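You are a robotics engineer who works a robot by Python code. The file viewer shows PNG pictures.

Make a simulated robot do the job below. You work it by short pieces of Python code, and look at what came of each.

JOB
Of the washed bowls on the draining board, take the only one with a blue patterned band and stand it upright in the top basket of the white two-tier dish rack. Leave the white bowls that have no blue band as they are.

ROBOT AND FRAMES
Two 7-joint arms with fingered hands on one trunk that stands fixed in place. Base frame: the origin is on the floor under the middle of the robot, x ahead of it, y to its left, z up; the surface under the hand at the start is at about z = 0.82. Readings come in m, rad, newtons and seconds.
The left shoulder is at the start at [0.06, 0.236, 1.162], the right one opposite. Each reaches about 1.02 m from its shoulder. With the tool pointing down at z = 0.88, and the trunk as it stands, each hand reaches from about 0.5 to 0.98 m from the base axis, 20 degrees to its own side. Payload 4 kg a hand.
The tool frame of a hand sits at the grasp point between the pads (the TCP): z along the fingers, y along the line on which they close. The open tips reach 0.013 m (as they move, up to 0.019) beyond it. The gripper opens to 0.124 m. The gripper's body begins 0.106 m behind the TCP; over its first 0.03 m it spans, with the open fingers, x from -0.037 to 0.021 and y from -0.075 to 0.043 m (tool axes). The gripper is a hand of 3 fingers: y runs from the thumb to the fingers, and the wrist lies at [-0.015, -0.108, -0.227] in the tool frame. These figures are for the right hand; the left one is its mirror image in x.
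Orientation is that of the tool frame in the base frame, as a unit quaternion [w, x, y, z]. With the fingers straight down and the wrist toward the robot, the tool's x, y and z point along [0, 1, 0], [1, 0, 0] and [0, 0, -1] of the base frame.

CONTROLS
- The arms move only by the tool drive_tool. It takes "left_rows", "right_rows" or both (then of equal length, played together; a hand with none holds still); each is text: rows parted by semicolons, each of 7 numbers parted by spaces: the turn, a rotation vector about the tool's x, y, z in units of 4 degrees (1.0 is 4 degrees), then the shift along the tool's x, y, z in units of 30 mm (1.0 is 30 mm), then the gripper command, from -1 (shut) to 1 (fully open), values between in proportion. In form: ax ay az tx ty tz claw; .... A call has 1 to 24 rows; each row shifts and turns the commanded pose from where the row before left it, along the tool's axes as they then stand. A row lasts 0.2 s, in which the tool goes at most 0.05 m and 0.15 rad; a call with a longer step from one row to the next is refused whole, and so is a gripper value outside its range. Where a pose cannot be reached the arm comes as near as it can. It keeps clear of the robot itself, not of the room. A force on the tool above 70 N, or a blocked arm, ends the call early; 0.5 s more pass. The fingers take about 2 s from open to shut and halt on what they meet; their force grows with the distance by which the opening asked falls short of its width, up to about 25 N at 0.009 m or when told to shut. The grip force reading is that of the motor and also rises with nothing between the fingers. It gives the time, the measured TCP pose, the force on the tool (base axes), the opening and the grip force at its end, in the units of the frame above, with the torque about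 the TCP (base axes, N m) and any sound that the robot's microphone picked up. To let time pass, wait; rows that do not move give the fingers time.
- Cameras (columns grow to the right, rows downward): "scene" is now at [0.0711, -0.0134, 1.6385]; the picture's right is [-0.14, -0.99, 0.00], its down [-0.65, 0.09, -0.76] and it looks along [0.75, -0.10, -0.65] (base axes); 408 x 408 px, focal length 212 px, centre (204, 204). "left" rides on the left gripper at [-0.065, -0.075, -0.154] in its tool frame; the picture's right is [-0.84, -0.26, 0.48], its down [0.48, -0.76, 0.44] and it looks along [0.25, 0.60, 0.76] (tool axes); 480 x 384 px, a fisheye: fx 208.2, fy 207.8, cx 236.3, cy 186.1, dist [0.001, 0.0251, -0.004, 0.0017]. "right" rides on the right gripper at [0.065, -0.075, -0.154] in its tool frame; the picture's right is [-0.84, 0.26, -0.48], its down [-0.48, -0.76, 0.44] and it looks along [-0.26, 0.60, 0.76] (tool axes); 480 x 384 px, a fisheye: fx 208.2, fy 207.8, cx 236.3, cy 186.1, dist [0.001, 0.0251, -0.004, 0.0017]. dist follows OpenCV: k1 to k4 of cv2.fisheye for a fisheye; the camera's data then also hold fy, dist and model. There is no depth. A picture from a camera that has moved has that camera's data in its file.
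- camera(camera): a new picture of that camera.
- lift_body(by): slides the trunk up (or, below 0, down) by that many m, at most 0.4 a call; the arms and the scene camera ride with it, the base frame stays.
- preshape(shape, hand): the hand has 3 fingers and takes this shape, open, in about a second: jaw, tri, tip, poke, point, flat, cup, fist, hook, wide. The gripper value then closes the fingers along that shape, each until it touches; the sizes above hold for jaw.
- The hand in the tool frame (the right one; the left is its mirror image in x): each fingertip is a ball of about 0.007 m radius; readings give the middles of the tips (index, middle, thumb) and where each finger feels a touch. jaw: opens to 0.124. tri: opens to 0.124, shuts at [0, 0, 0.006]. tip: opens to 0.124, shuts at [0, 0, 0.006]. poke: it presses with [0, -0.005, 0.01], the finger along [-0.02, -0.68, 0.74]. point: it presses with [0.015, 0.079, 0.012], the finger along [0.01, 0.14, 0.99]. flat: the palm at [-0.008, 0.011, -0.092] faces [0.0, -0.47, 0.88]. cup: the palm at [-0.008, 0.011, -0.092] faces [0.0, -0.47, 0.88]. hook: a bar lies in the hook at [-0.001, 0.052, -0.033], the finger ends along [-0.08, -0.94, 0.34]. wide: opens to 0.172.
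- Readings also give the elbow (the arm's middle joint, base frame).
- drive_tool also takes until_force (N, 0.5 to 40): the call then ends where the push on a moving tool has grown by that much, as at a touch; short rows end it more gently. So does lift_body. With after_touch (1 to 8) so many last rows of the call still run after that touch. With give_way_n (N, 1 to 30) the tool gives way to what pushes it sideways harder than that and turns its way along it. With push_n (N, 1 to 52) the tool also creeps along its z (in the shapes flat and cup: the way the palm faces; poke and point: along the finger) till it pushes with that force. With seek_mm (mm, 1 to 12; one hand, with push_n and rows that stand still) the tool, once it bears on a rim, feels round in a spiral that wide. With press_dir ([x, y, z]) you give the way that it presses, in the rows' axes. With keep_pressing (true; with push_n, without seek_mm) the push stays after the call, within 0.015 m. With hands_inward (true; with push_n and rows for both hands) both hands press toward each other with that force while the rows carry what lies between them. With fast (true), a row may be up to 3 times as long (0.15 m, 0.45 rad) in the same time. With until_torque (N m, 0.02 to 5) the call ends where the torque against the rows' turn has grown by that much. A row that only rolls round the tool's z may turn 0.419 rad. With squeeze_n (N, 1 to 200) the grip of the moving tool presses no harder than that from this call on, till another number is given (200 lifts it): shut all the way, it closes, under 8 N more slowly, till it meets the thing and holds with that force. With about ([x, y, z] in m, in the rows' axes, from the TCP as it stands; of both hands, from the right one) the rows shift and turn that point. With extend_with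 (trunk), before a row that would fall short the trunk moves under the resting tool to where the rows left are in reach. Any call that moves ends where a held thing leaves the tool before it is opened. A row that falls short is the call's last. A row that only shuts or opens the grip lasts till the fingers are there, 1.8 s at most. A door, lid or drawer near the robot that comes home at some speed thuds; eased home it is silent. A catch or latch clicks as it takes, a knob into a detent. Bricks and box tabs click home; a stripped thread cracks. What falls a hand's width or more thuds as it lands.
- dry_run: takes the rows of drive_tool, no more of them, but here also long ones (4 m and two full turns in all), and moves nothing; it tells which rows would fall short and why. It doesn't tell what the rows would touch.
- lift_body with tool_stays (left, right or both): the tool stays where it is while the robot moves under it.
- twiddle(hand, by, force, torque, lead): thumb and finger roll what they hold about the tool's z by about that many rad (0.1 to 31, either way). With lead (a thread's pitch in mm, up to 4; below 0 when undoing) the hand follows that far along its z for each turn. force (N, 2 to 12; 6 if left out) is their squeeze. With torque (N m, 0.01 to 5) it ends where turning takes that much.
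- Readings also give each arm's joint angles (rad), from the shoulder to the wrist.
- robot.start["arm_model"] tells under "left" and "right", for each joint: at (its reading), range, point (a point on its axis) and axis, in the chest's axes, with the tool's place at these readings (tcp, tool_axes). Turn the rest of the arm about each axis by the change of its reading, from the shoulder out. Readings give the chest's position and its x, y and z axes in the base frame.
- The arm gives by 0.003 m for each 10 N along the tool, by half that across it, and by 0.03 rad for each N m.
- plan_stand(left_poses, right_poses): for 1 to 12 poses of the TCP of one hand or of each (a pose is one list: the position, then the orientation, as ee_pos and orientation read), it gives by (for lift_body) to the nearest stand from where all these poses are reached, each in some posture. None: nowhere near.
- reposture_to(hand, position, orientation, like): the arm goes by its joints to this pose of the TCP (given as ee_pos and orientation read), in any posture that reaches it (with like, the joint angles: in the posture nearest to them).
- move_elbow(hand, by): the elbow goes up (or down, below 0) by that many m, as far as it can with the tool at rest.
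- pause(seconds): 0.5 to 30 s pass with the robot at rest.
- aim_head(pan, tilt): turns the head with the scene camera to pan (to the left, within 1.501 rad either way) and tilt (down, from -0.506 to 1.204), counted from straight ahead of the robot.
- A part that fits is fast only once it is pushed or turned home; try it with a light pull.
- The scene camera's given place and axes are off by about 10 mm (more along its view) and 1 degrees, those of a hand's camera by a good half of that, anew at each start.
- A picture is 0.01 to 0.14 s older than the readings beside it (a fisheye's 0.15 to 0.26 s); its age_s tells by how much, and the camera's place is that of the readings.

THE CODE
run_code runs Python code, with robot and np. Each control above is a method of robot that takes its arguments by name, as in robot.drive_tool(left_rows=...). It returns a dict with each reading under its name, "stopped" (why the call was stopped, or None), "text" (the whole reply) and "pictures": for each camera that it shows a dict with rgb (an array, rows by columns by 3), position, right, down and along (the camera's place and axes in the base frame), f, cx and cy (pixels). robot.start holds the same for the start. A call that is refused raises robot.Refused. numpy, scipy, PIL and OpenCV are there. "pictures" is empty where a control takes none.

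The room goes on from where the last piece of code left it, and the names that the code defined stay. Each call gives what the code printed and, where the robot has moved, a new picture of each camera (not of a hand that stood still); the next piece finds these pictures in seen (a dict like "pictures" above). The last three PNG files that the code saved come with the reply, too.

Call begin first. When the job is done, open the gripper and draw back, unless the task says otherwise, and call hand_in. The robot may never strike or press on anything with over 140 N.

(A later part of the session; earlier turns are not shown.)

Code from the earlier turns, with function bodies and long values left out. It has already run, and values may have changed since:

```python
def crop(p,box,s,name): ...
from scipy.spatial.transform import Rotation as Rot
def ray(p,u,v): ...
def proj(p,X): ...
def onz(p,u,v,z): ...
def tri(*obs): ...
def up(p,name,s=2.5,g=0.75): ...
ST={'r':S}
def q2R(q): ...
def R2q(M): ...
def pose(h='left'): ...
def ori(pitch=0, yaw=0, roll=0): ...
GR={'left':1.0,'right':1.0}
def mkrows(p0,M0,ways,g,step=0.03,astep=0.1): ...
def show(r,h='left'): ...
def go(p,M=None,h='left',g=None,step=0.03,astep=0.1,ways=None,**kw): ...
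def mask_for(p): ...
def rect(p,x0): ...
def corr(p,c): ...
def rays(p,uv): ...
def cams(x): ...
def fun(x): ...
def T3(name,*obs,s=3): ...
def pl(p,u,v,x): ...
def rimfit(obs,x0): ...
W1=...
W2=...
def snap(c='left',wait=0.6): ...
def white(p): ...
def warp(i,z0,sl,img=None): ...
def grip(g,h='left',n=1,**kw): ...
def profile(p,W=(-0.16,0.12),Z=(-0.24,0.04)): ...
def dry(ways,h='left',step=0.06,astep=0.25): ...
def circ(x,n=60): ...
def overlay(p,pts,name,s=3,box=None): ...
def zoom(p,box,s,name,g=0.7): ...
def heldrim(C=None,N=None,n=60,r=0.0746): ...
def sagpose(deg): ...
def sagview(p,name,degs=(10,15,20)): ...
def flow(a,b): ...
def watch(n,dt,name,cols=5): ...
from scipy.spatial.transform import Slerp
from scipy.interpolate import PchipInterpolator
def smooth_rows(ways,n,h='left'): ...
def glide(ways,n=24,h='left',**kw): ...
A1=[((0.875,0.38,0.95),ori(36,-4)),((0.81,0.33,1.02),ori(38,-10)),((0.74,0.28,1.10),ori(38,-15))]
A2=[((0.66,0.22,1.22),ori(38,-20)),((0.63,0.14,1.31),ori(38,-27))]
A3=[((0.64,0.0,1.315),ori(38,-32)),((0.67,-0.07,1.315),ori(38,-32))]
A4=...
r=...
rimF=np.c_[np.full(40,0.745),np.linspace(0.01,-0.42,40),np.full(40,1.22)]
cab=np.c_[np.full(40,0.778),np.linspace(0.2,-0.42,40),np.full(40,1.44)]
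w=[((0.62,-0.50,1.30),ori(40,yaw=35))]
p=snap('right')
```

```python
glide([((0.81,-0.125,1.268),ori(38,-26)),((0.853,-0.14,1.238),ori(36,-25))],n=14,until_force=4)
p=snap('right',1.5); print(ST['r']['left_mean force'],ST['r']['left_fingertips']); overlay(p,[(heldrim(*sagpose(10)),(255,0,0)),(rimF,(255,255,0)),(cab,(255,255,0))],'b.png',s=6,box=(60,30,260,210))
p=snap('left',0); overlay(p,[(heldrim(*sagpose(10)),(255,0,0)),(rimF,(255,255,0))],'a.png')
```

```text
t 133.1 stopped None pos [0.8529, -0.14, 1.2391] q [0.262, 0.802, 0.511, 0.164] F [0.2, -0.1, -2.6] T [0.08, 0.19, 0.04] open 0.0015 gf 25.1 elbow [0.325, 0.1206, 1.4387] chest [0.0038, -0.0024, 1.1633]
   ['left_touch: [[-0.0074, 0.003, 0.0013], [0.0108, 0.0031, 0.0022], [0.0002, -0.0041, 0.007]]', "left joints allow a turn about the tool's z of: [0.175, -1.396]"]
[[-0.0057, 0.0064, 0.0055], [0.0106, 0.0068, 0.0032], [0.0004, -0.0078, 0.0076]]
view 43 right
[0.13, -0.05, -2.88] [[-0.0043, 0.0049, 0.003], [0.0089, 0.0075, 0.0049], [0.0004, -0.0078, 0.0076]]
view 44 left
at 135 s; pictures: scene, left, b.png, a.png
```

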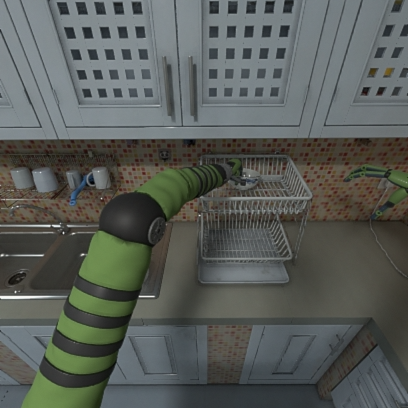

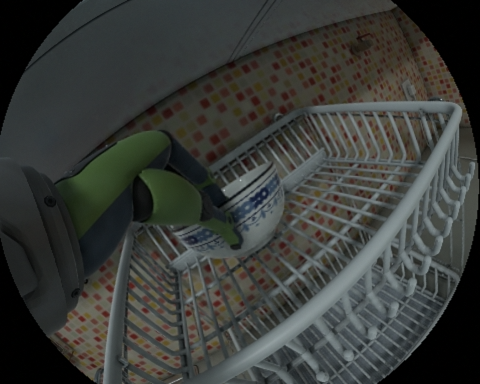

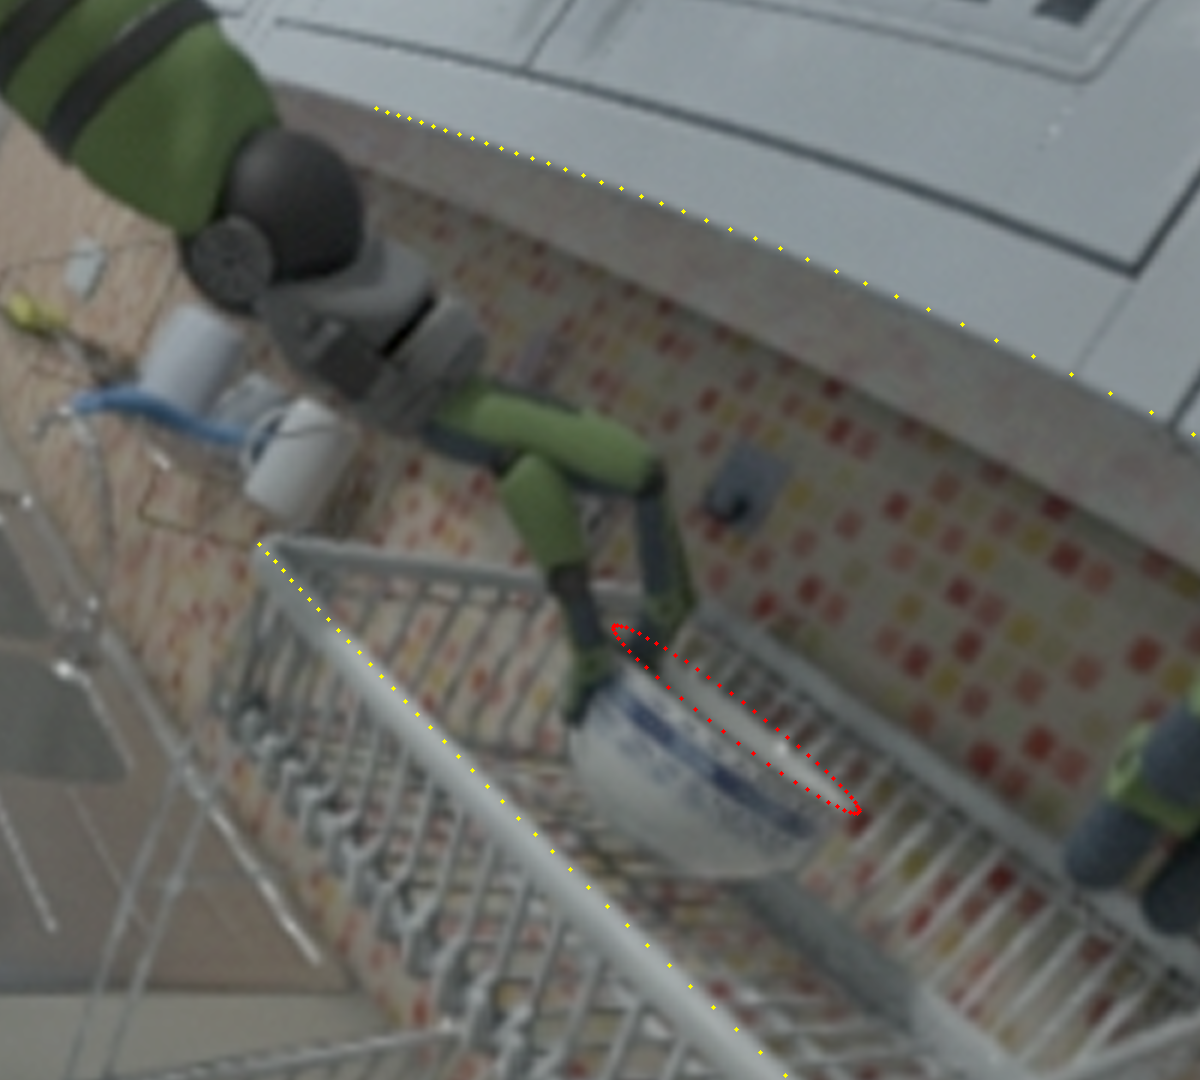

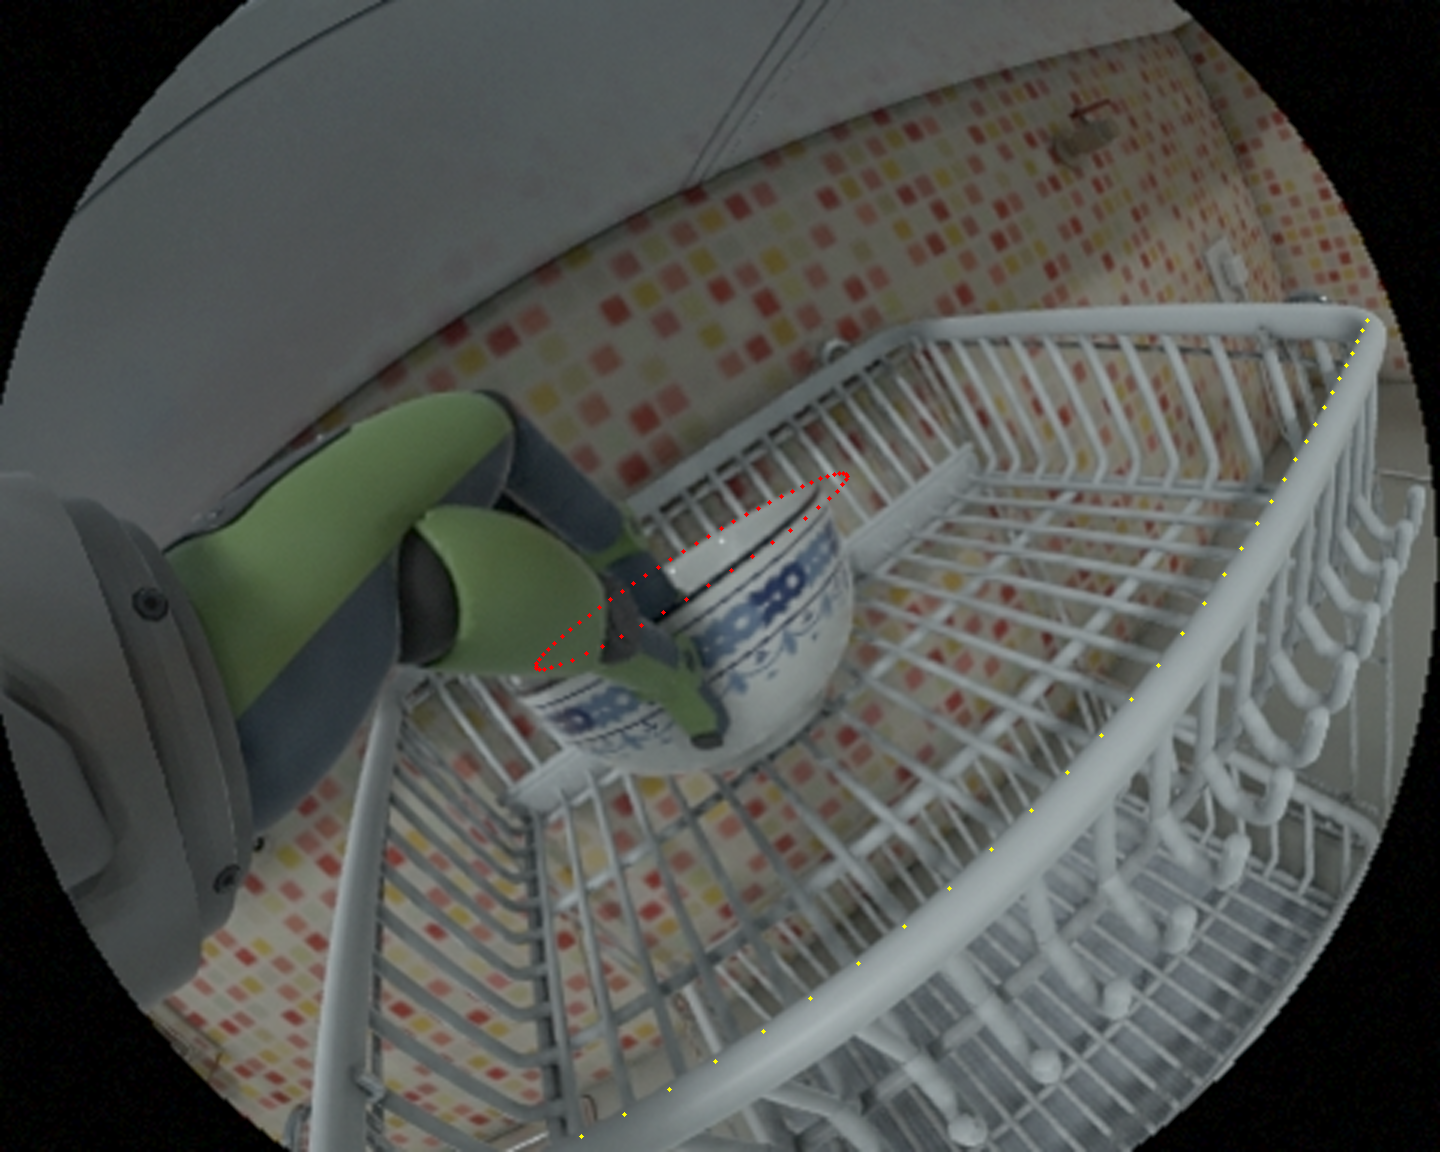

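```python
Mp=ori(35,-25)
for z in (1.226,1.220,1.215,1.211,1.208,1.205,1.203,1.201):
    r=go((0.853,-0.14,z),Mp,step=0.003,until_force=4)
    ST['r']=r2=robot.pause(seconds=0.5); f=r2['left_mean force']; print('   z',r2['left_ee_pos'][2],'F',f,'T',r2['left_ft_torque'])
    if f[2]>-0.3 or r['stopped']: break
p=snap('right',0.5); overlay(p,[(heldrim(),(255,0,0))],'b.png',s=6,box=(60,30,260,210))
p=snap('left',0); overlay(p,[(heldrim(),(255,0,0))],'a.png',s=6,box=(160,120,360,320))
```

```text
t 136.9 stopped None pos [0.8533, -0.1405, 1.2256] q [0.256, 0.804, 0.512, 0.161] F [0.4, 0.4, -2.7] T [0.07, 0.18, -0.02] open 0.0024 gf 25.1 elbow [0.3256, 0.1174, 1.4355] chest [0.0038, -0.0024, 1.1633]
   ['left_touch: [[-0.0069, 0.0008, 0.0017], [0.0085, 0.0006, 0.0022], [-0.0026, -0.0051, 0.0064]]', "left joints allow a turn about the tool's z of: [0.175, -1.396]"]
   z 1.2263 F [0.32, -0.12, -2.92] T [0.06, 0.18, -0.02]
t 138.8 stopped None pos [0.852, -0.1385, 1.2196] q [0.252, 0.805, 0.513, 0.161] F [0.1, -0.2, -3.7] T [0.04, 0.18, -0.01] open 0.0018 gf 25.2 elbow [0.3271, 0.1159, 1.4343] chest [0.0038, -0.0024, 1.1633]
   ['left_touch: [[-0.0068, 0.0013, 0.0028], [0.0089, 0.0011, 0.002], [-0.003, -0.0032, 0.0067]]', "left joints allow a turn about the tool's z of: [0.175, -1.396]"]
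   z 1.2198 F [-0.04, 0.26, -2.81] T [0.04, 0.16, -0.01]
t 140.1 stopped None pos [0.8529, -0.14, 1.2159] q [0.254, 0.804, 0.512, 0.162] F [-0.9, 0.1, -2.6] T [0.0, 0.06, -0.01] open 0.0003 gf 25.3 elbow [0.3264, 0.1168, 1.4326] chest [0.0035, -0.0024, 1.1634]
   ['left_touch: [[-0.0073, 0.0011, 0.0029], [0.0091, 0.0007, 0.0012], [-0.0027, -0.0028, 0.0042]]', "left joints allow a turn about the tool's z of: [0.175, -1.396]"]
   z 1.215 F [-0.54, 0.45, -0.82] T [0.04, 0.06, 0.02]
t 141.4 stopped None pos [0.8538, -0.1403, 1.2118] q [0.255, 0.805, 0.512, 0.161] F [-1.1, 0.3, 0.1] T [0.01, -0.03, -0.01] open 0.0003 gf 25.0 elbow [0.3284, 0.1108, 1.4289] chest [0.0035, -0.0023, 1.1634]
   ['left_touch: [[-0.007, 0.0009, 0.0025], [0.0089, 0.0008, 0.0022], [-0.0031, -0.0017, 0.003]]', "left joints allow a turn about the tool's z of: [0.175, -1.396]"]
   z 1.2114 F [-0.68, 0.44, -0.51] T [0.06, 0.01, 0.01]
t 142.8 stopped None pos [0.8525, -0.1394, 1.2091] q [0.254, 0.804, 0.512, 0.162] F [-0.9, 0.7, 0.0] T [-0.03, -0.06, 0.0] open 0.0006 gf 24.7 elbow [0.3272, 0.1087, 1.4313] chest [0.0036, -0.0024, 1.1633]
   ['left_touch: [[-0.0065, 0.0011, 0.0029], [0.009, 0.0005, 0.0019], [-0.0031, -0.0024, 0.0027]]', "left joints allow a turn about the tool's z of: [0.175, -1.396]"]
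   z 1.209 F [0.08, 0.05, -0.58] T [-0.01, -0.03, 0.04]
t 144.1 stopped None pos [0.8526, -0.1384, 1.2055] q [0.254, 0.804, 0.512, 0.163] F [0.1, 0.8, 1.6] T [-0.02, -0.12, 0.03] open 0.0007 gf 24.9 elbow [0.329, 0.1045, 1.4305] chest [0.0034, -0.0024, 1.1634]
   ['left_touch: [[-0.007, 0.0008, 0.003], [0.0089, 0.0008, 0.0023], [-0.0034, -0.002, 0.0027]]', "left joints allow a turn about the tool's z of: [0.175, -1.396]"]
   z 1.2052 F [-0.8, 0.3, 0.41] T [0.0, -0.12, -0.03]
view 45 right
view 46 left
at 145 s; pictures: scene, left, b.png, a.png
```

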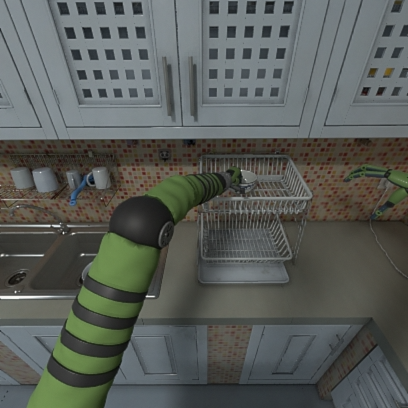

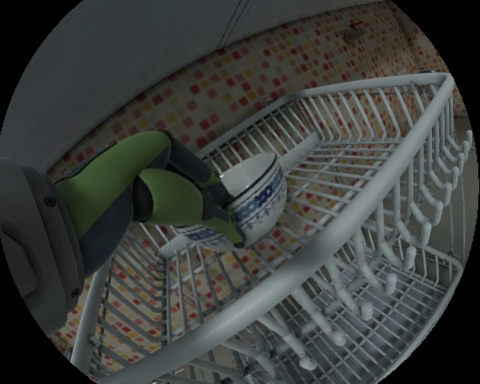

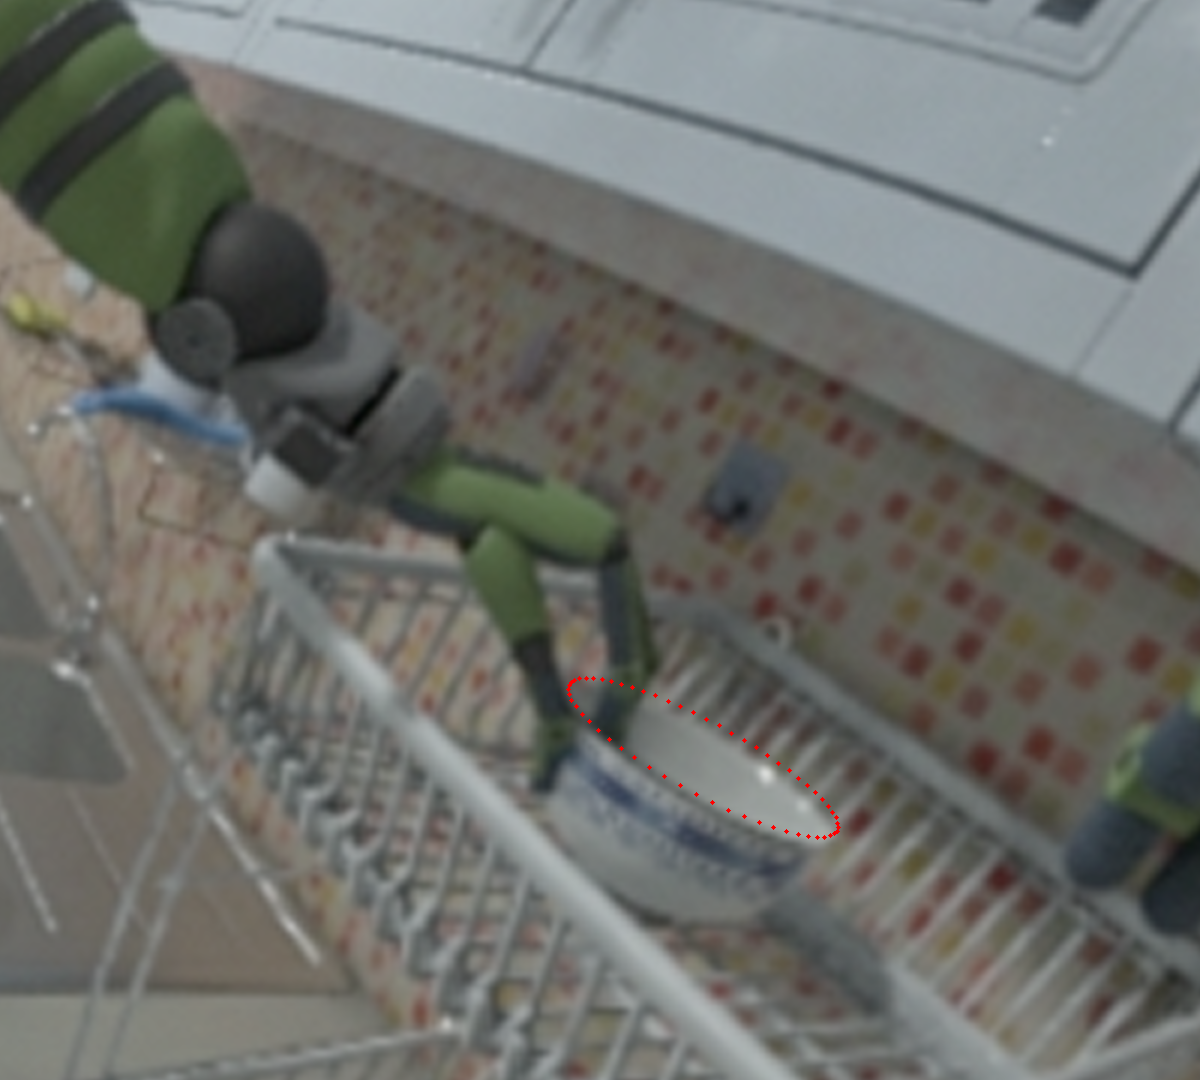

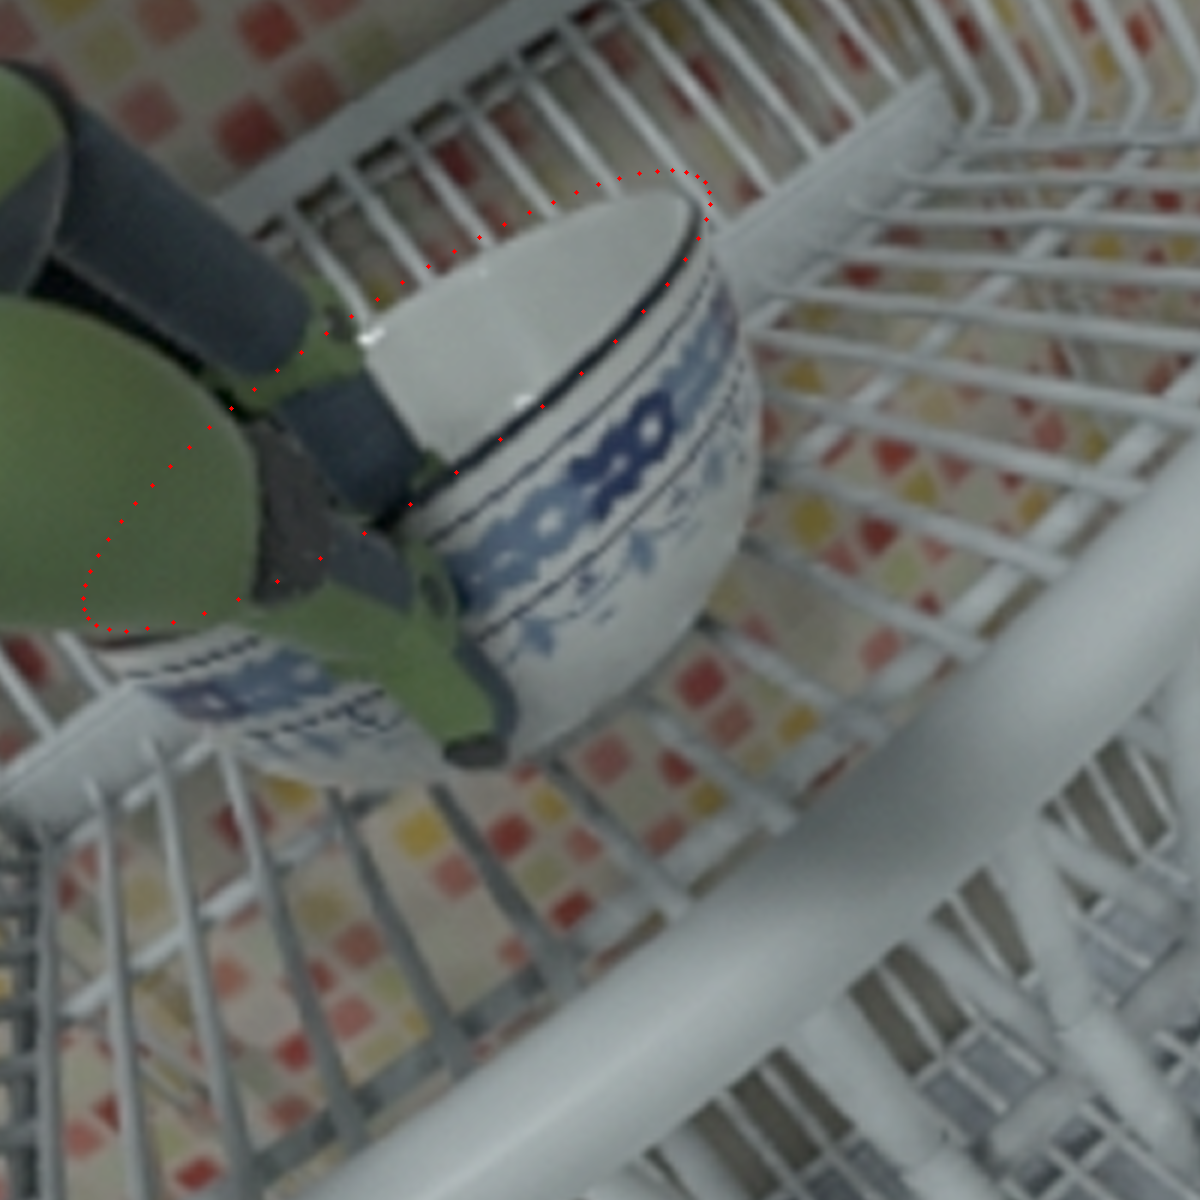

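```python
p0,M0=pose(); go(p0+[0,0,-0.0015],M0,step=0.002,until_force=4)
grip(-0.88,n=2); grip(-0.7); grip(-0.25)
p=snap('left',1.0); print(ST['r']['left_mean force'],ST['r'].get('left_touch')); overlay(p,[(heldrim(),(255,0,0))],'a.png',s=6,box=(160,120,360,320))
```

```text
t 145.6 stopped None pos [0.8528, -0.1402, 1.2035] q [0.255, 0.804, 0.512, 0.164] F [-0.7, 0.6, 1.0] T [0.01, -0.1, 0.02] open 0.0008 gf 25.2 elbow [0.3277, 0.1063, 1.4283] chest [0.0033, -0.0023, 1.1634]
   ['left_touch: [[-0.0072, 0.0012, 0.0029], [0.009, 0.001, 0.002], [-0.0034, -0.0011, 0.0027]]', "left joints allow a turn about the tool's z of: [0.175, -1.396]"]
t 148.2 stopped None pos [0.8526, -0.1406, 1.204] q [0.253, 0.805, 0.512, 0.16] F [-0.2, 0.0, -0.9] T [0.01, 0.02, 0.01] open 0.0077 gf 0.1 elbow [0.3279, 0.1094, 1.4312] chest [0.0035, -0.0023, 1.1633]
   ['left_mean force: [-0.74, 0.14, -0.37]', 'left_touch: [[-0.0085, 0.003, 0.0016], -, [-0.0054, 0.0056, -0.0152]]', "left joints allow a turn about the tool's z of: [0.175, -1.396]"]
[[-0.007, 0.008, 0.0041], [0.0092, 0.0081, 0.0044], [-0.002, -0.0113, 0.0085]]
t 149.1 stopped None pos [0.8526, -0.1406, 1.2042] q [0.253, 0.805, 0.512, 0.16] F [0.8, -0.1, -0.7] T [-0.02, -0.02, 0.0] open 0.0191 gf 0.0 elbow [0.3279, 0.1094, 1.4312] chest [0.0035, -0.0024, 1.1633]
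   ['left_mean force: [-0.34, -0.04, 0.04]', "left joints allow a turn about the tool's z of: [0.175, -1.396]"]
[[-0.0081, 0.016, 0.005], [0.0093, 0.0161, 0.0051], [-0.0001, -0.0172, 0.0079]]
t 149.8 stopped None pos [0.8526, -0.1406, 1.204] q [0.253, 0.805, 0.512, 0.16] F [-0.4, 0.4, 0.6] T [0.01, 0.06, 0.01] open 0.0442 gf 0.0 elbow [0.3279, 0.1094, 1.4312] chest [0.0035, -0.0024, 1.1633]
   ['left_mean force: [-0.3, 0.16, 0.05]', "left joints allow a turn about the tool's z of: [0.175, -1.396]"]
[[-0.0079, 0.0297, 0.0049], [0.0085, 0.0311, 0.005], [0.0, -0.0307, 0.0072]]
view 47 left
[-0.16, 0.08, -0.05] None
at 151 s; pictures: scene, left, a.png
```

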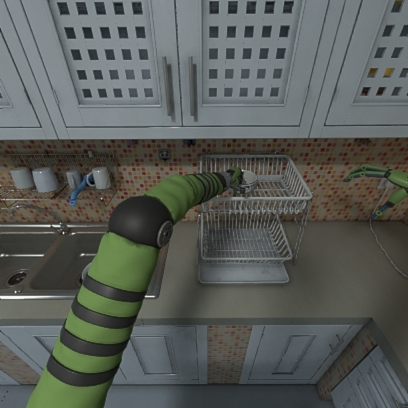

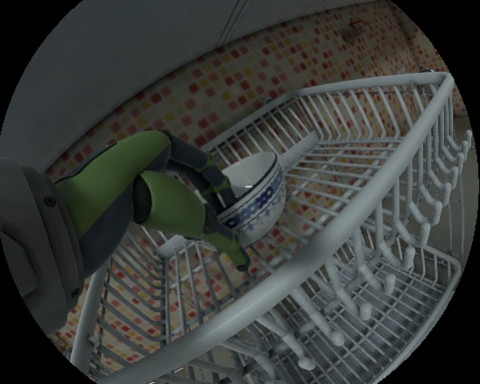

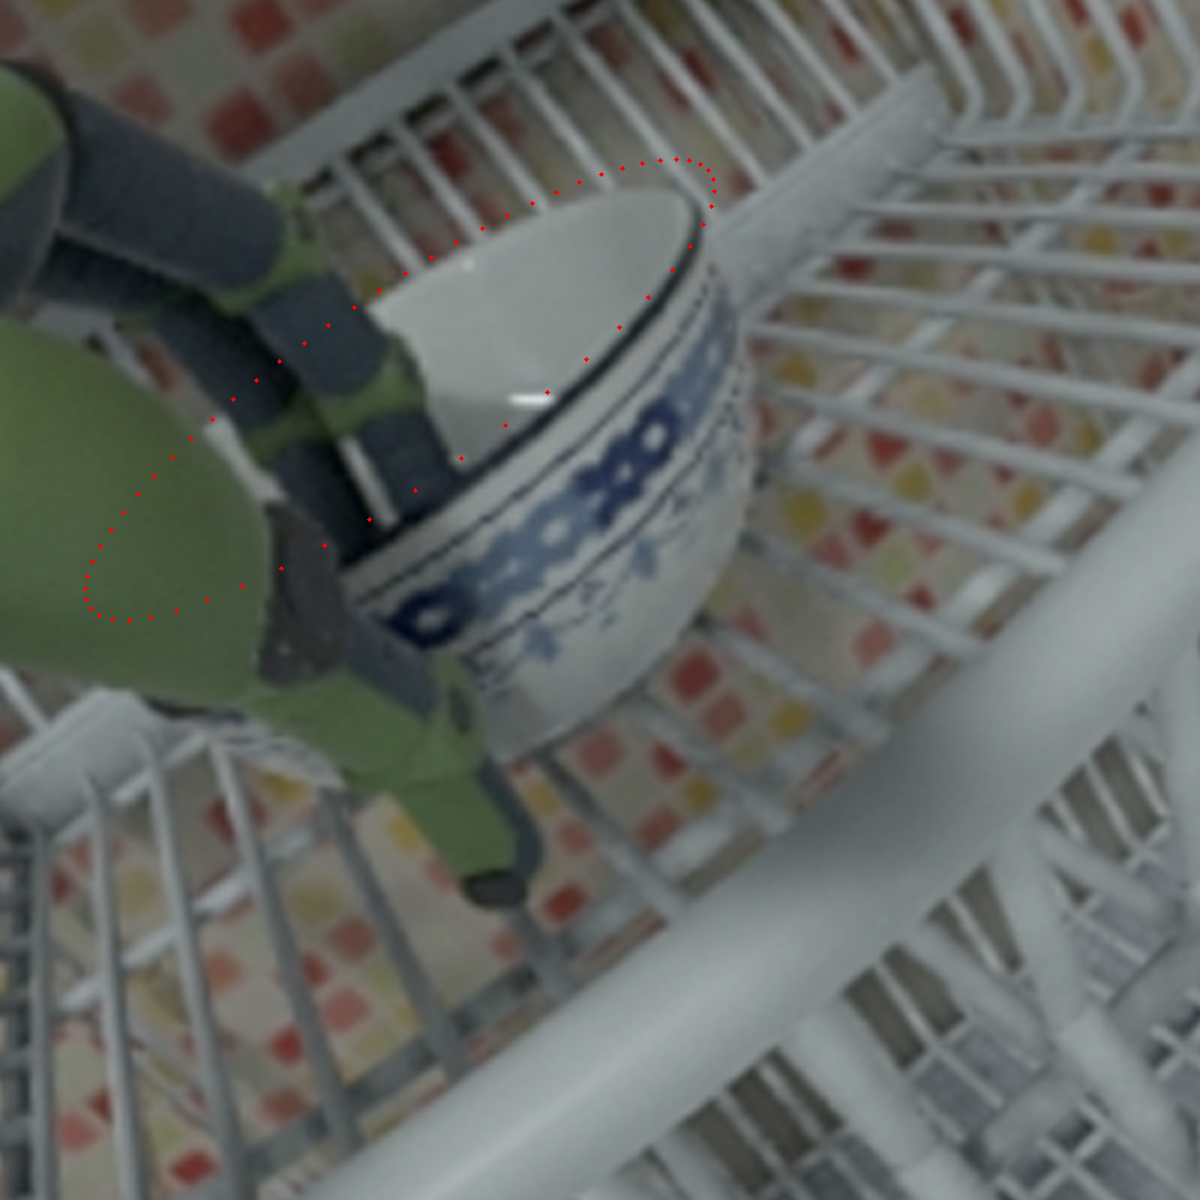

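```python
p0,M0=pose()
r=go(p0-0.065*M0[:,2],M0,step=0.008,until_force=3)
p=snap('left'); up(p,'a.png',3)
if not r['stopped']:
    r=glide([((0.785,-0.11,1.287),ori(35,-25)),((0.73,-0.085,1.295),ori(33,-25)),((0.68,-0.05,1.30),ori(28,-25))],n=14,until_force=4)
p=snap('left'); up(p,'b.png',3)
p=snap('right',0); zoom(p,(80,80,280,260),6,'c.png')
```

```text
t 154.2 stopped None pos [0.8212, -0.125, 1.2541] q [0.252, 0.805, 0.512, 0.16] F [-0.1, 0.1, 0.4] T [-0.02, 0.02, -0.02] open 0.0442 gf 0.0 elbow [0.295, 0.1306, 1.4664] chest [0.0034, -0.0023, 1.1633]
   ["left joints allow a turn about the tool's z of: [0.175, -1.571]"]
view 48 left
t 162.4 stopped None pos [0.6794, -0.0513, 1.3021] q [0.201, 0.816, 0.525, 0.133] F [-0.2, -0.8, -0.4] T [0.01, -0.04, 0.05] open 0.0442 gf 0.0 elbow [0.174, 0.2093, 1.5445] chest [0.0029, -0.002, 1.1633]
   ["left joints allow a turn about the tool's z of: [0.0, -2.793]"]
[[-0.0079, 0.0297, 0.0049], [0.0085, 0.0311, 0.005], [0.0, -0.0307, 0.0072]]
view 49 left
view 50 right
at 163 s; pictures: scene, left, a.png, b.png, c.png
```

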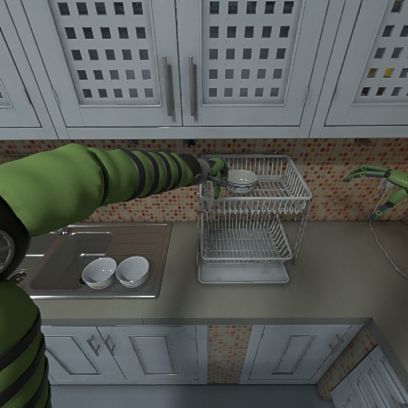

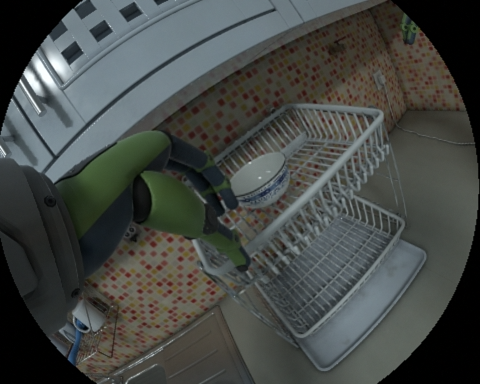

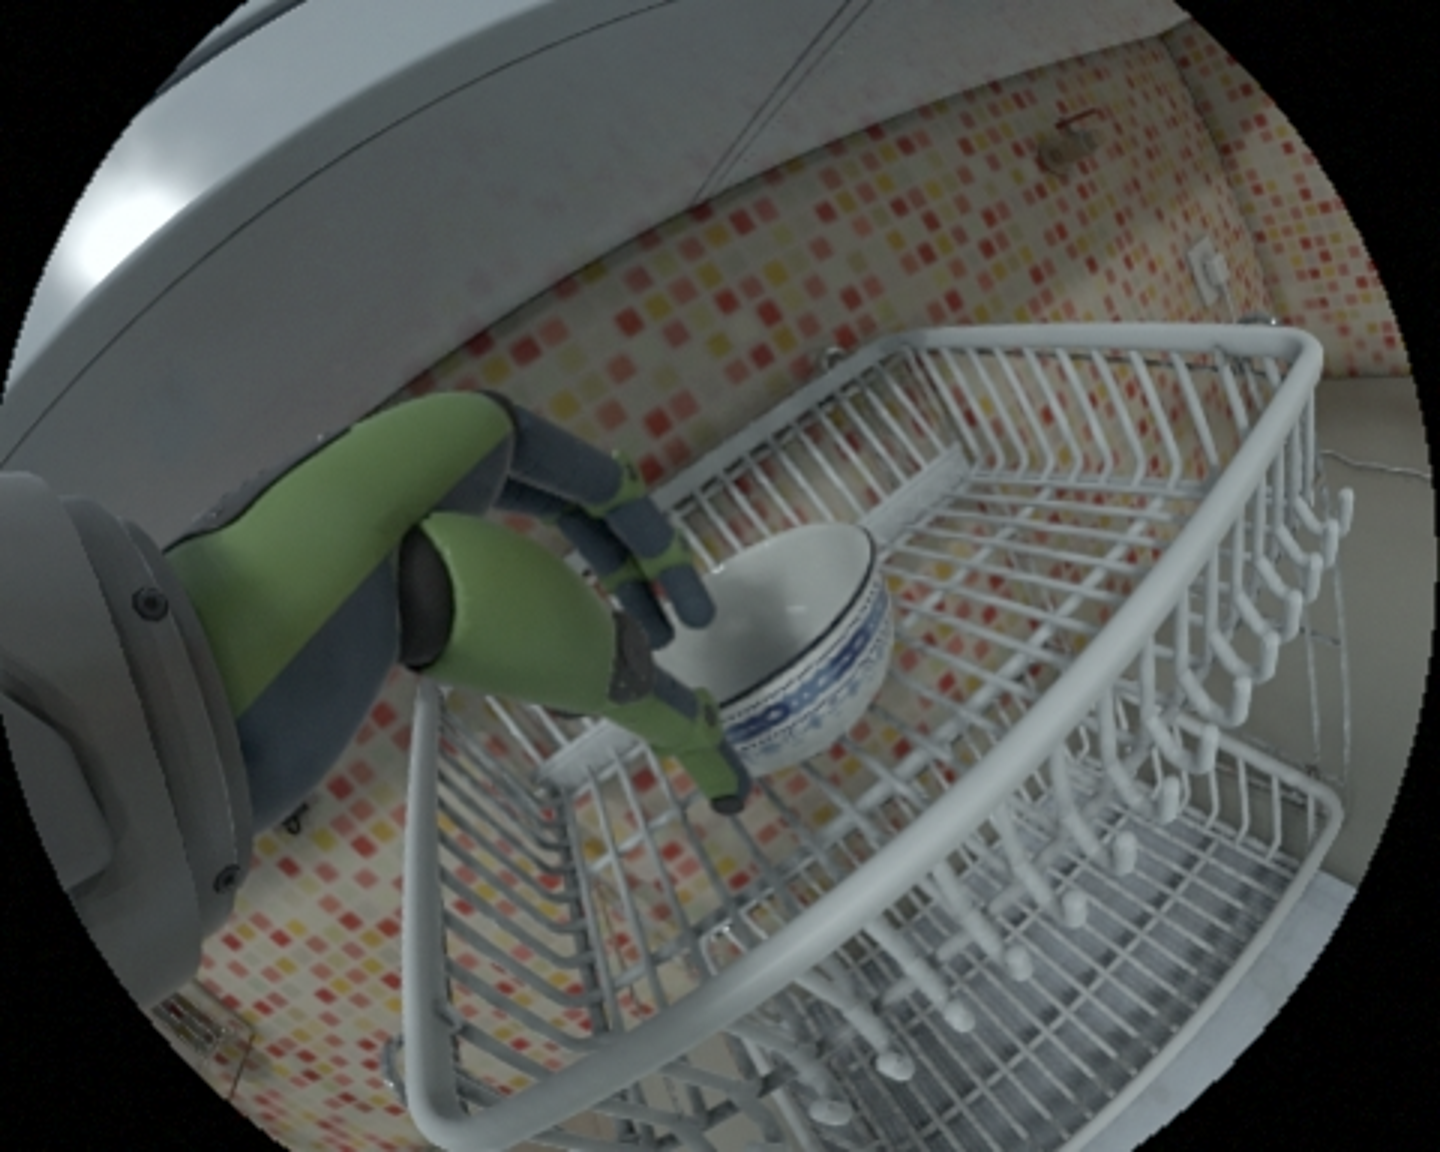

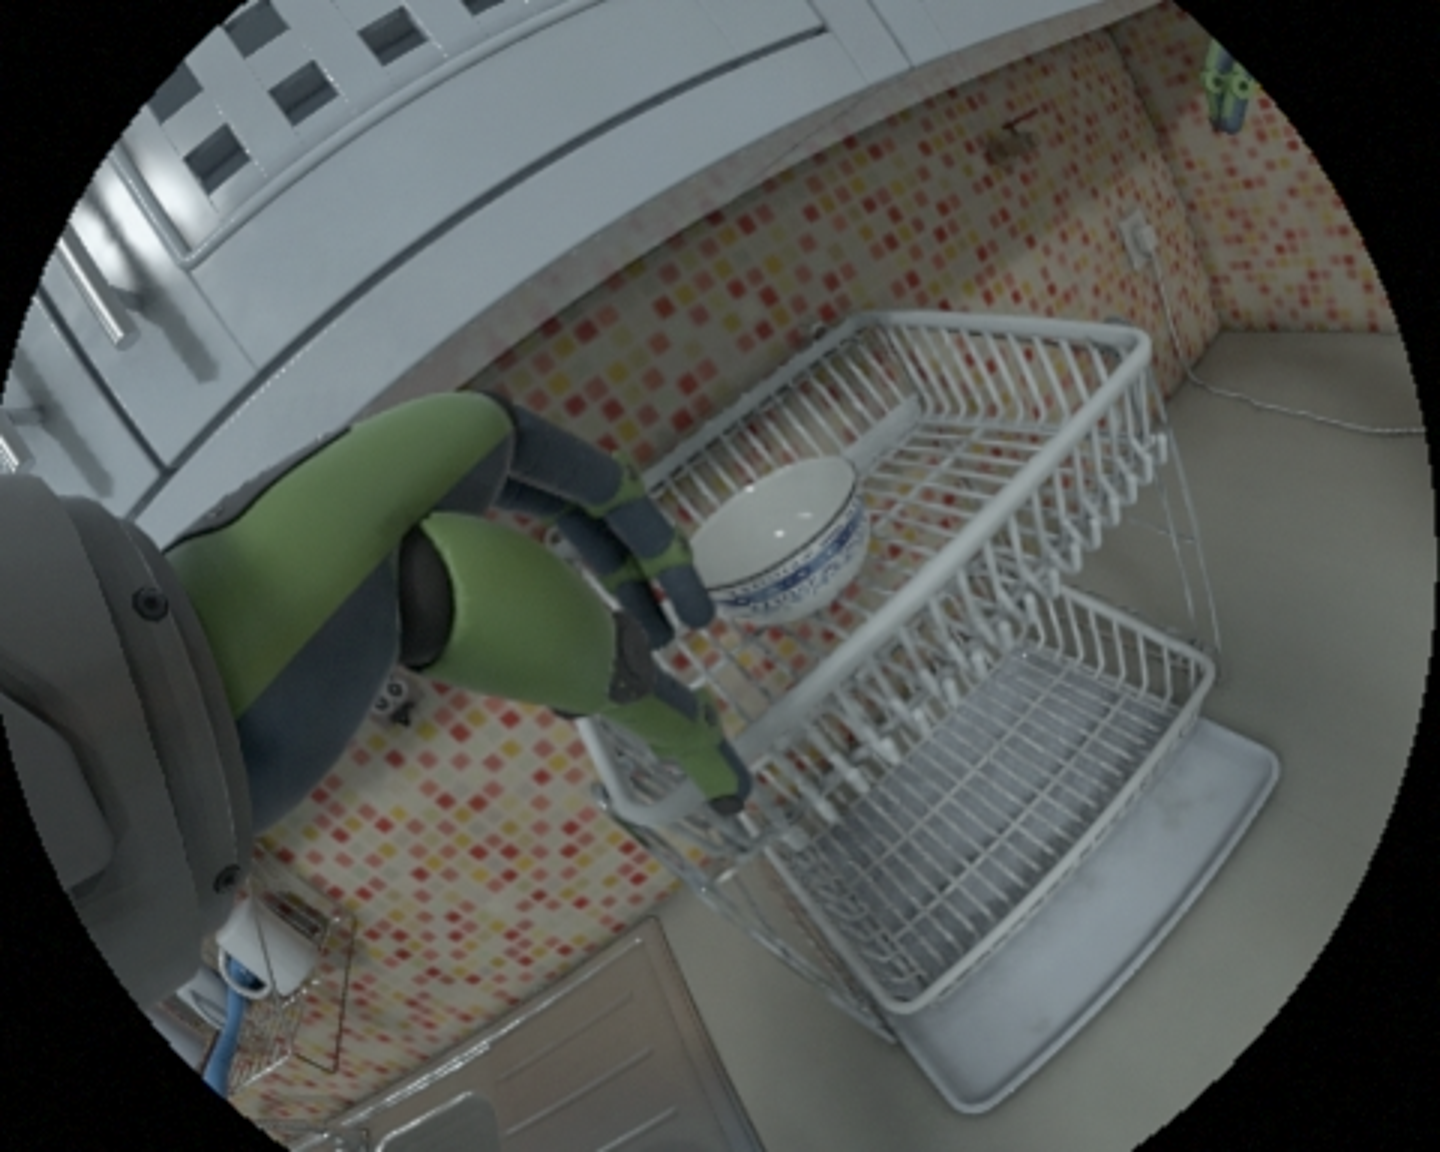

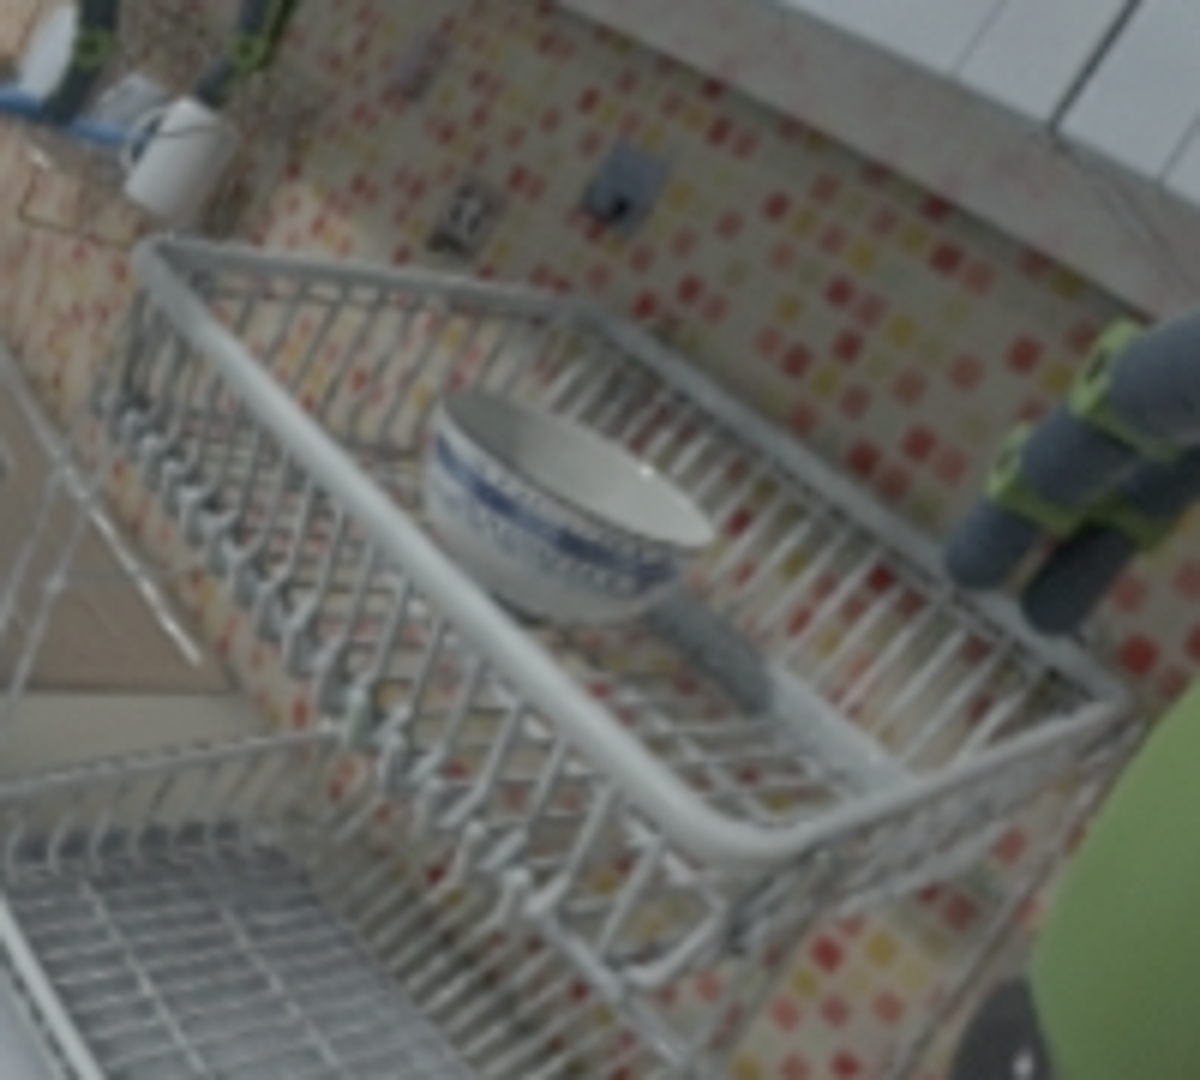

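```python
glide([((0.62,0.05,1.31),ori(15,-15)),((0.56,0.19,1.32),ori(0,0))],n=16)
grip(1.0)
B3=rimfit([(48,[(835,523),(873,550),(830,632),(750,688),(760,544)]),(49,[(825,456),(856,475),(800,549),(735,583),(745,490)])],[.915,-.17,1.228,.0745])
p=snap('scene',4); overlay(p,[(circ(B3,24),(255,0,0)),(circ(W1,24),(255,255,0)),(circ(W2,24),(255,255,0))],'a.png',s=5,box=(60,130,330,310))
p=snap('right',0); overlay(p,[(circ(B3,24),(255,0,0)),(rimF,(255,255,0))],'b.png',s=6,box=(80,80,280,260))
p=snap('left',0); overlay(p,[(circ(B3,24),(255,0,0)),(circ(W1,24),(255,255,0)),(circ(W2,24),(255,255,0))],'c.png')
```

```text
t 166.7 stopped None pos [0.5608, 0.1909, 1.3195] q [0.002, 0.708, 0.706, -0.002] F [0.2, -0.4, -0.6] T [0.01, -0.01, -0.01] open 0.0442 gf 0.1 elbow [0.1018, 0.3443, 1.545] chest [0.0016, -0.0007, 1.1613]
   ["left joints allow a turn about the tool's z of: [2.269, -2.269]"]
[[-0.0079, 0.0297, 0.0049], [0.0085, 0.0311, 0.005], [0.0, -0.0307, 0.0072]]
t 171.9 stopped None pos [0.5606, 0.1911, 1.3197] q [0.002, 0.708, 0.706, -0.002] F [0.5, -0.6, -0.4] T [-0.01, -0.01, 0.03] open 0.1186 gf 0.0 elbow [0.1018, 0.3443, 1.545] chest [0.0016, -0.0007, 1.1613]
   ['left_mean force: [-0.11, -0.03, 0.01]', "left joints allow a turn about the tool's z of: [2.269, -2.269]"]
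[[-0.0075, 0.0689, 0.0055], [0.0091, 0.0691, 0.0044], [0.0003, -0.0693, 0.0022]]
[ 0.9252 -0.169   1.2223  0.0756] 0.3842422813565158
view 51 scene
view 52 right
view 53 left
at 176 s; pictures: scene, left, a.png, b.png, c.png
```

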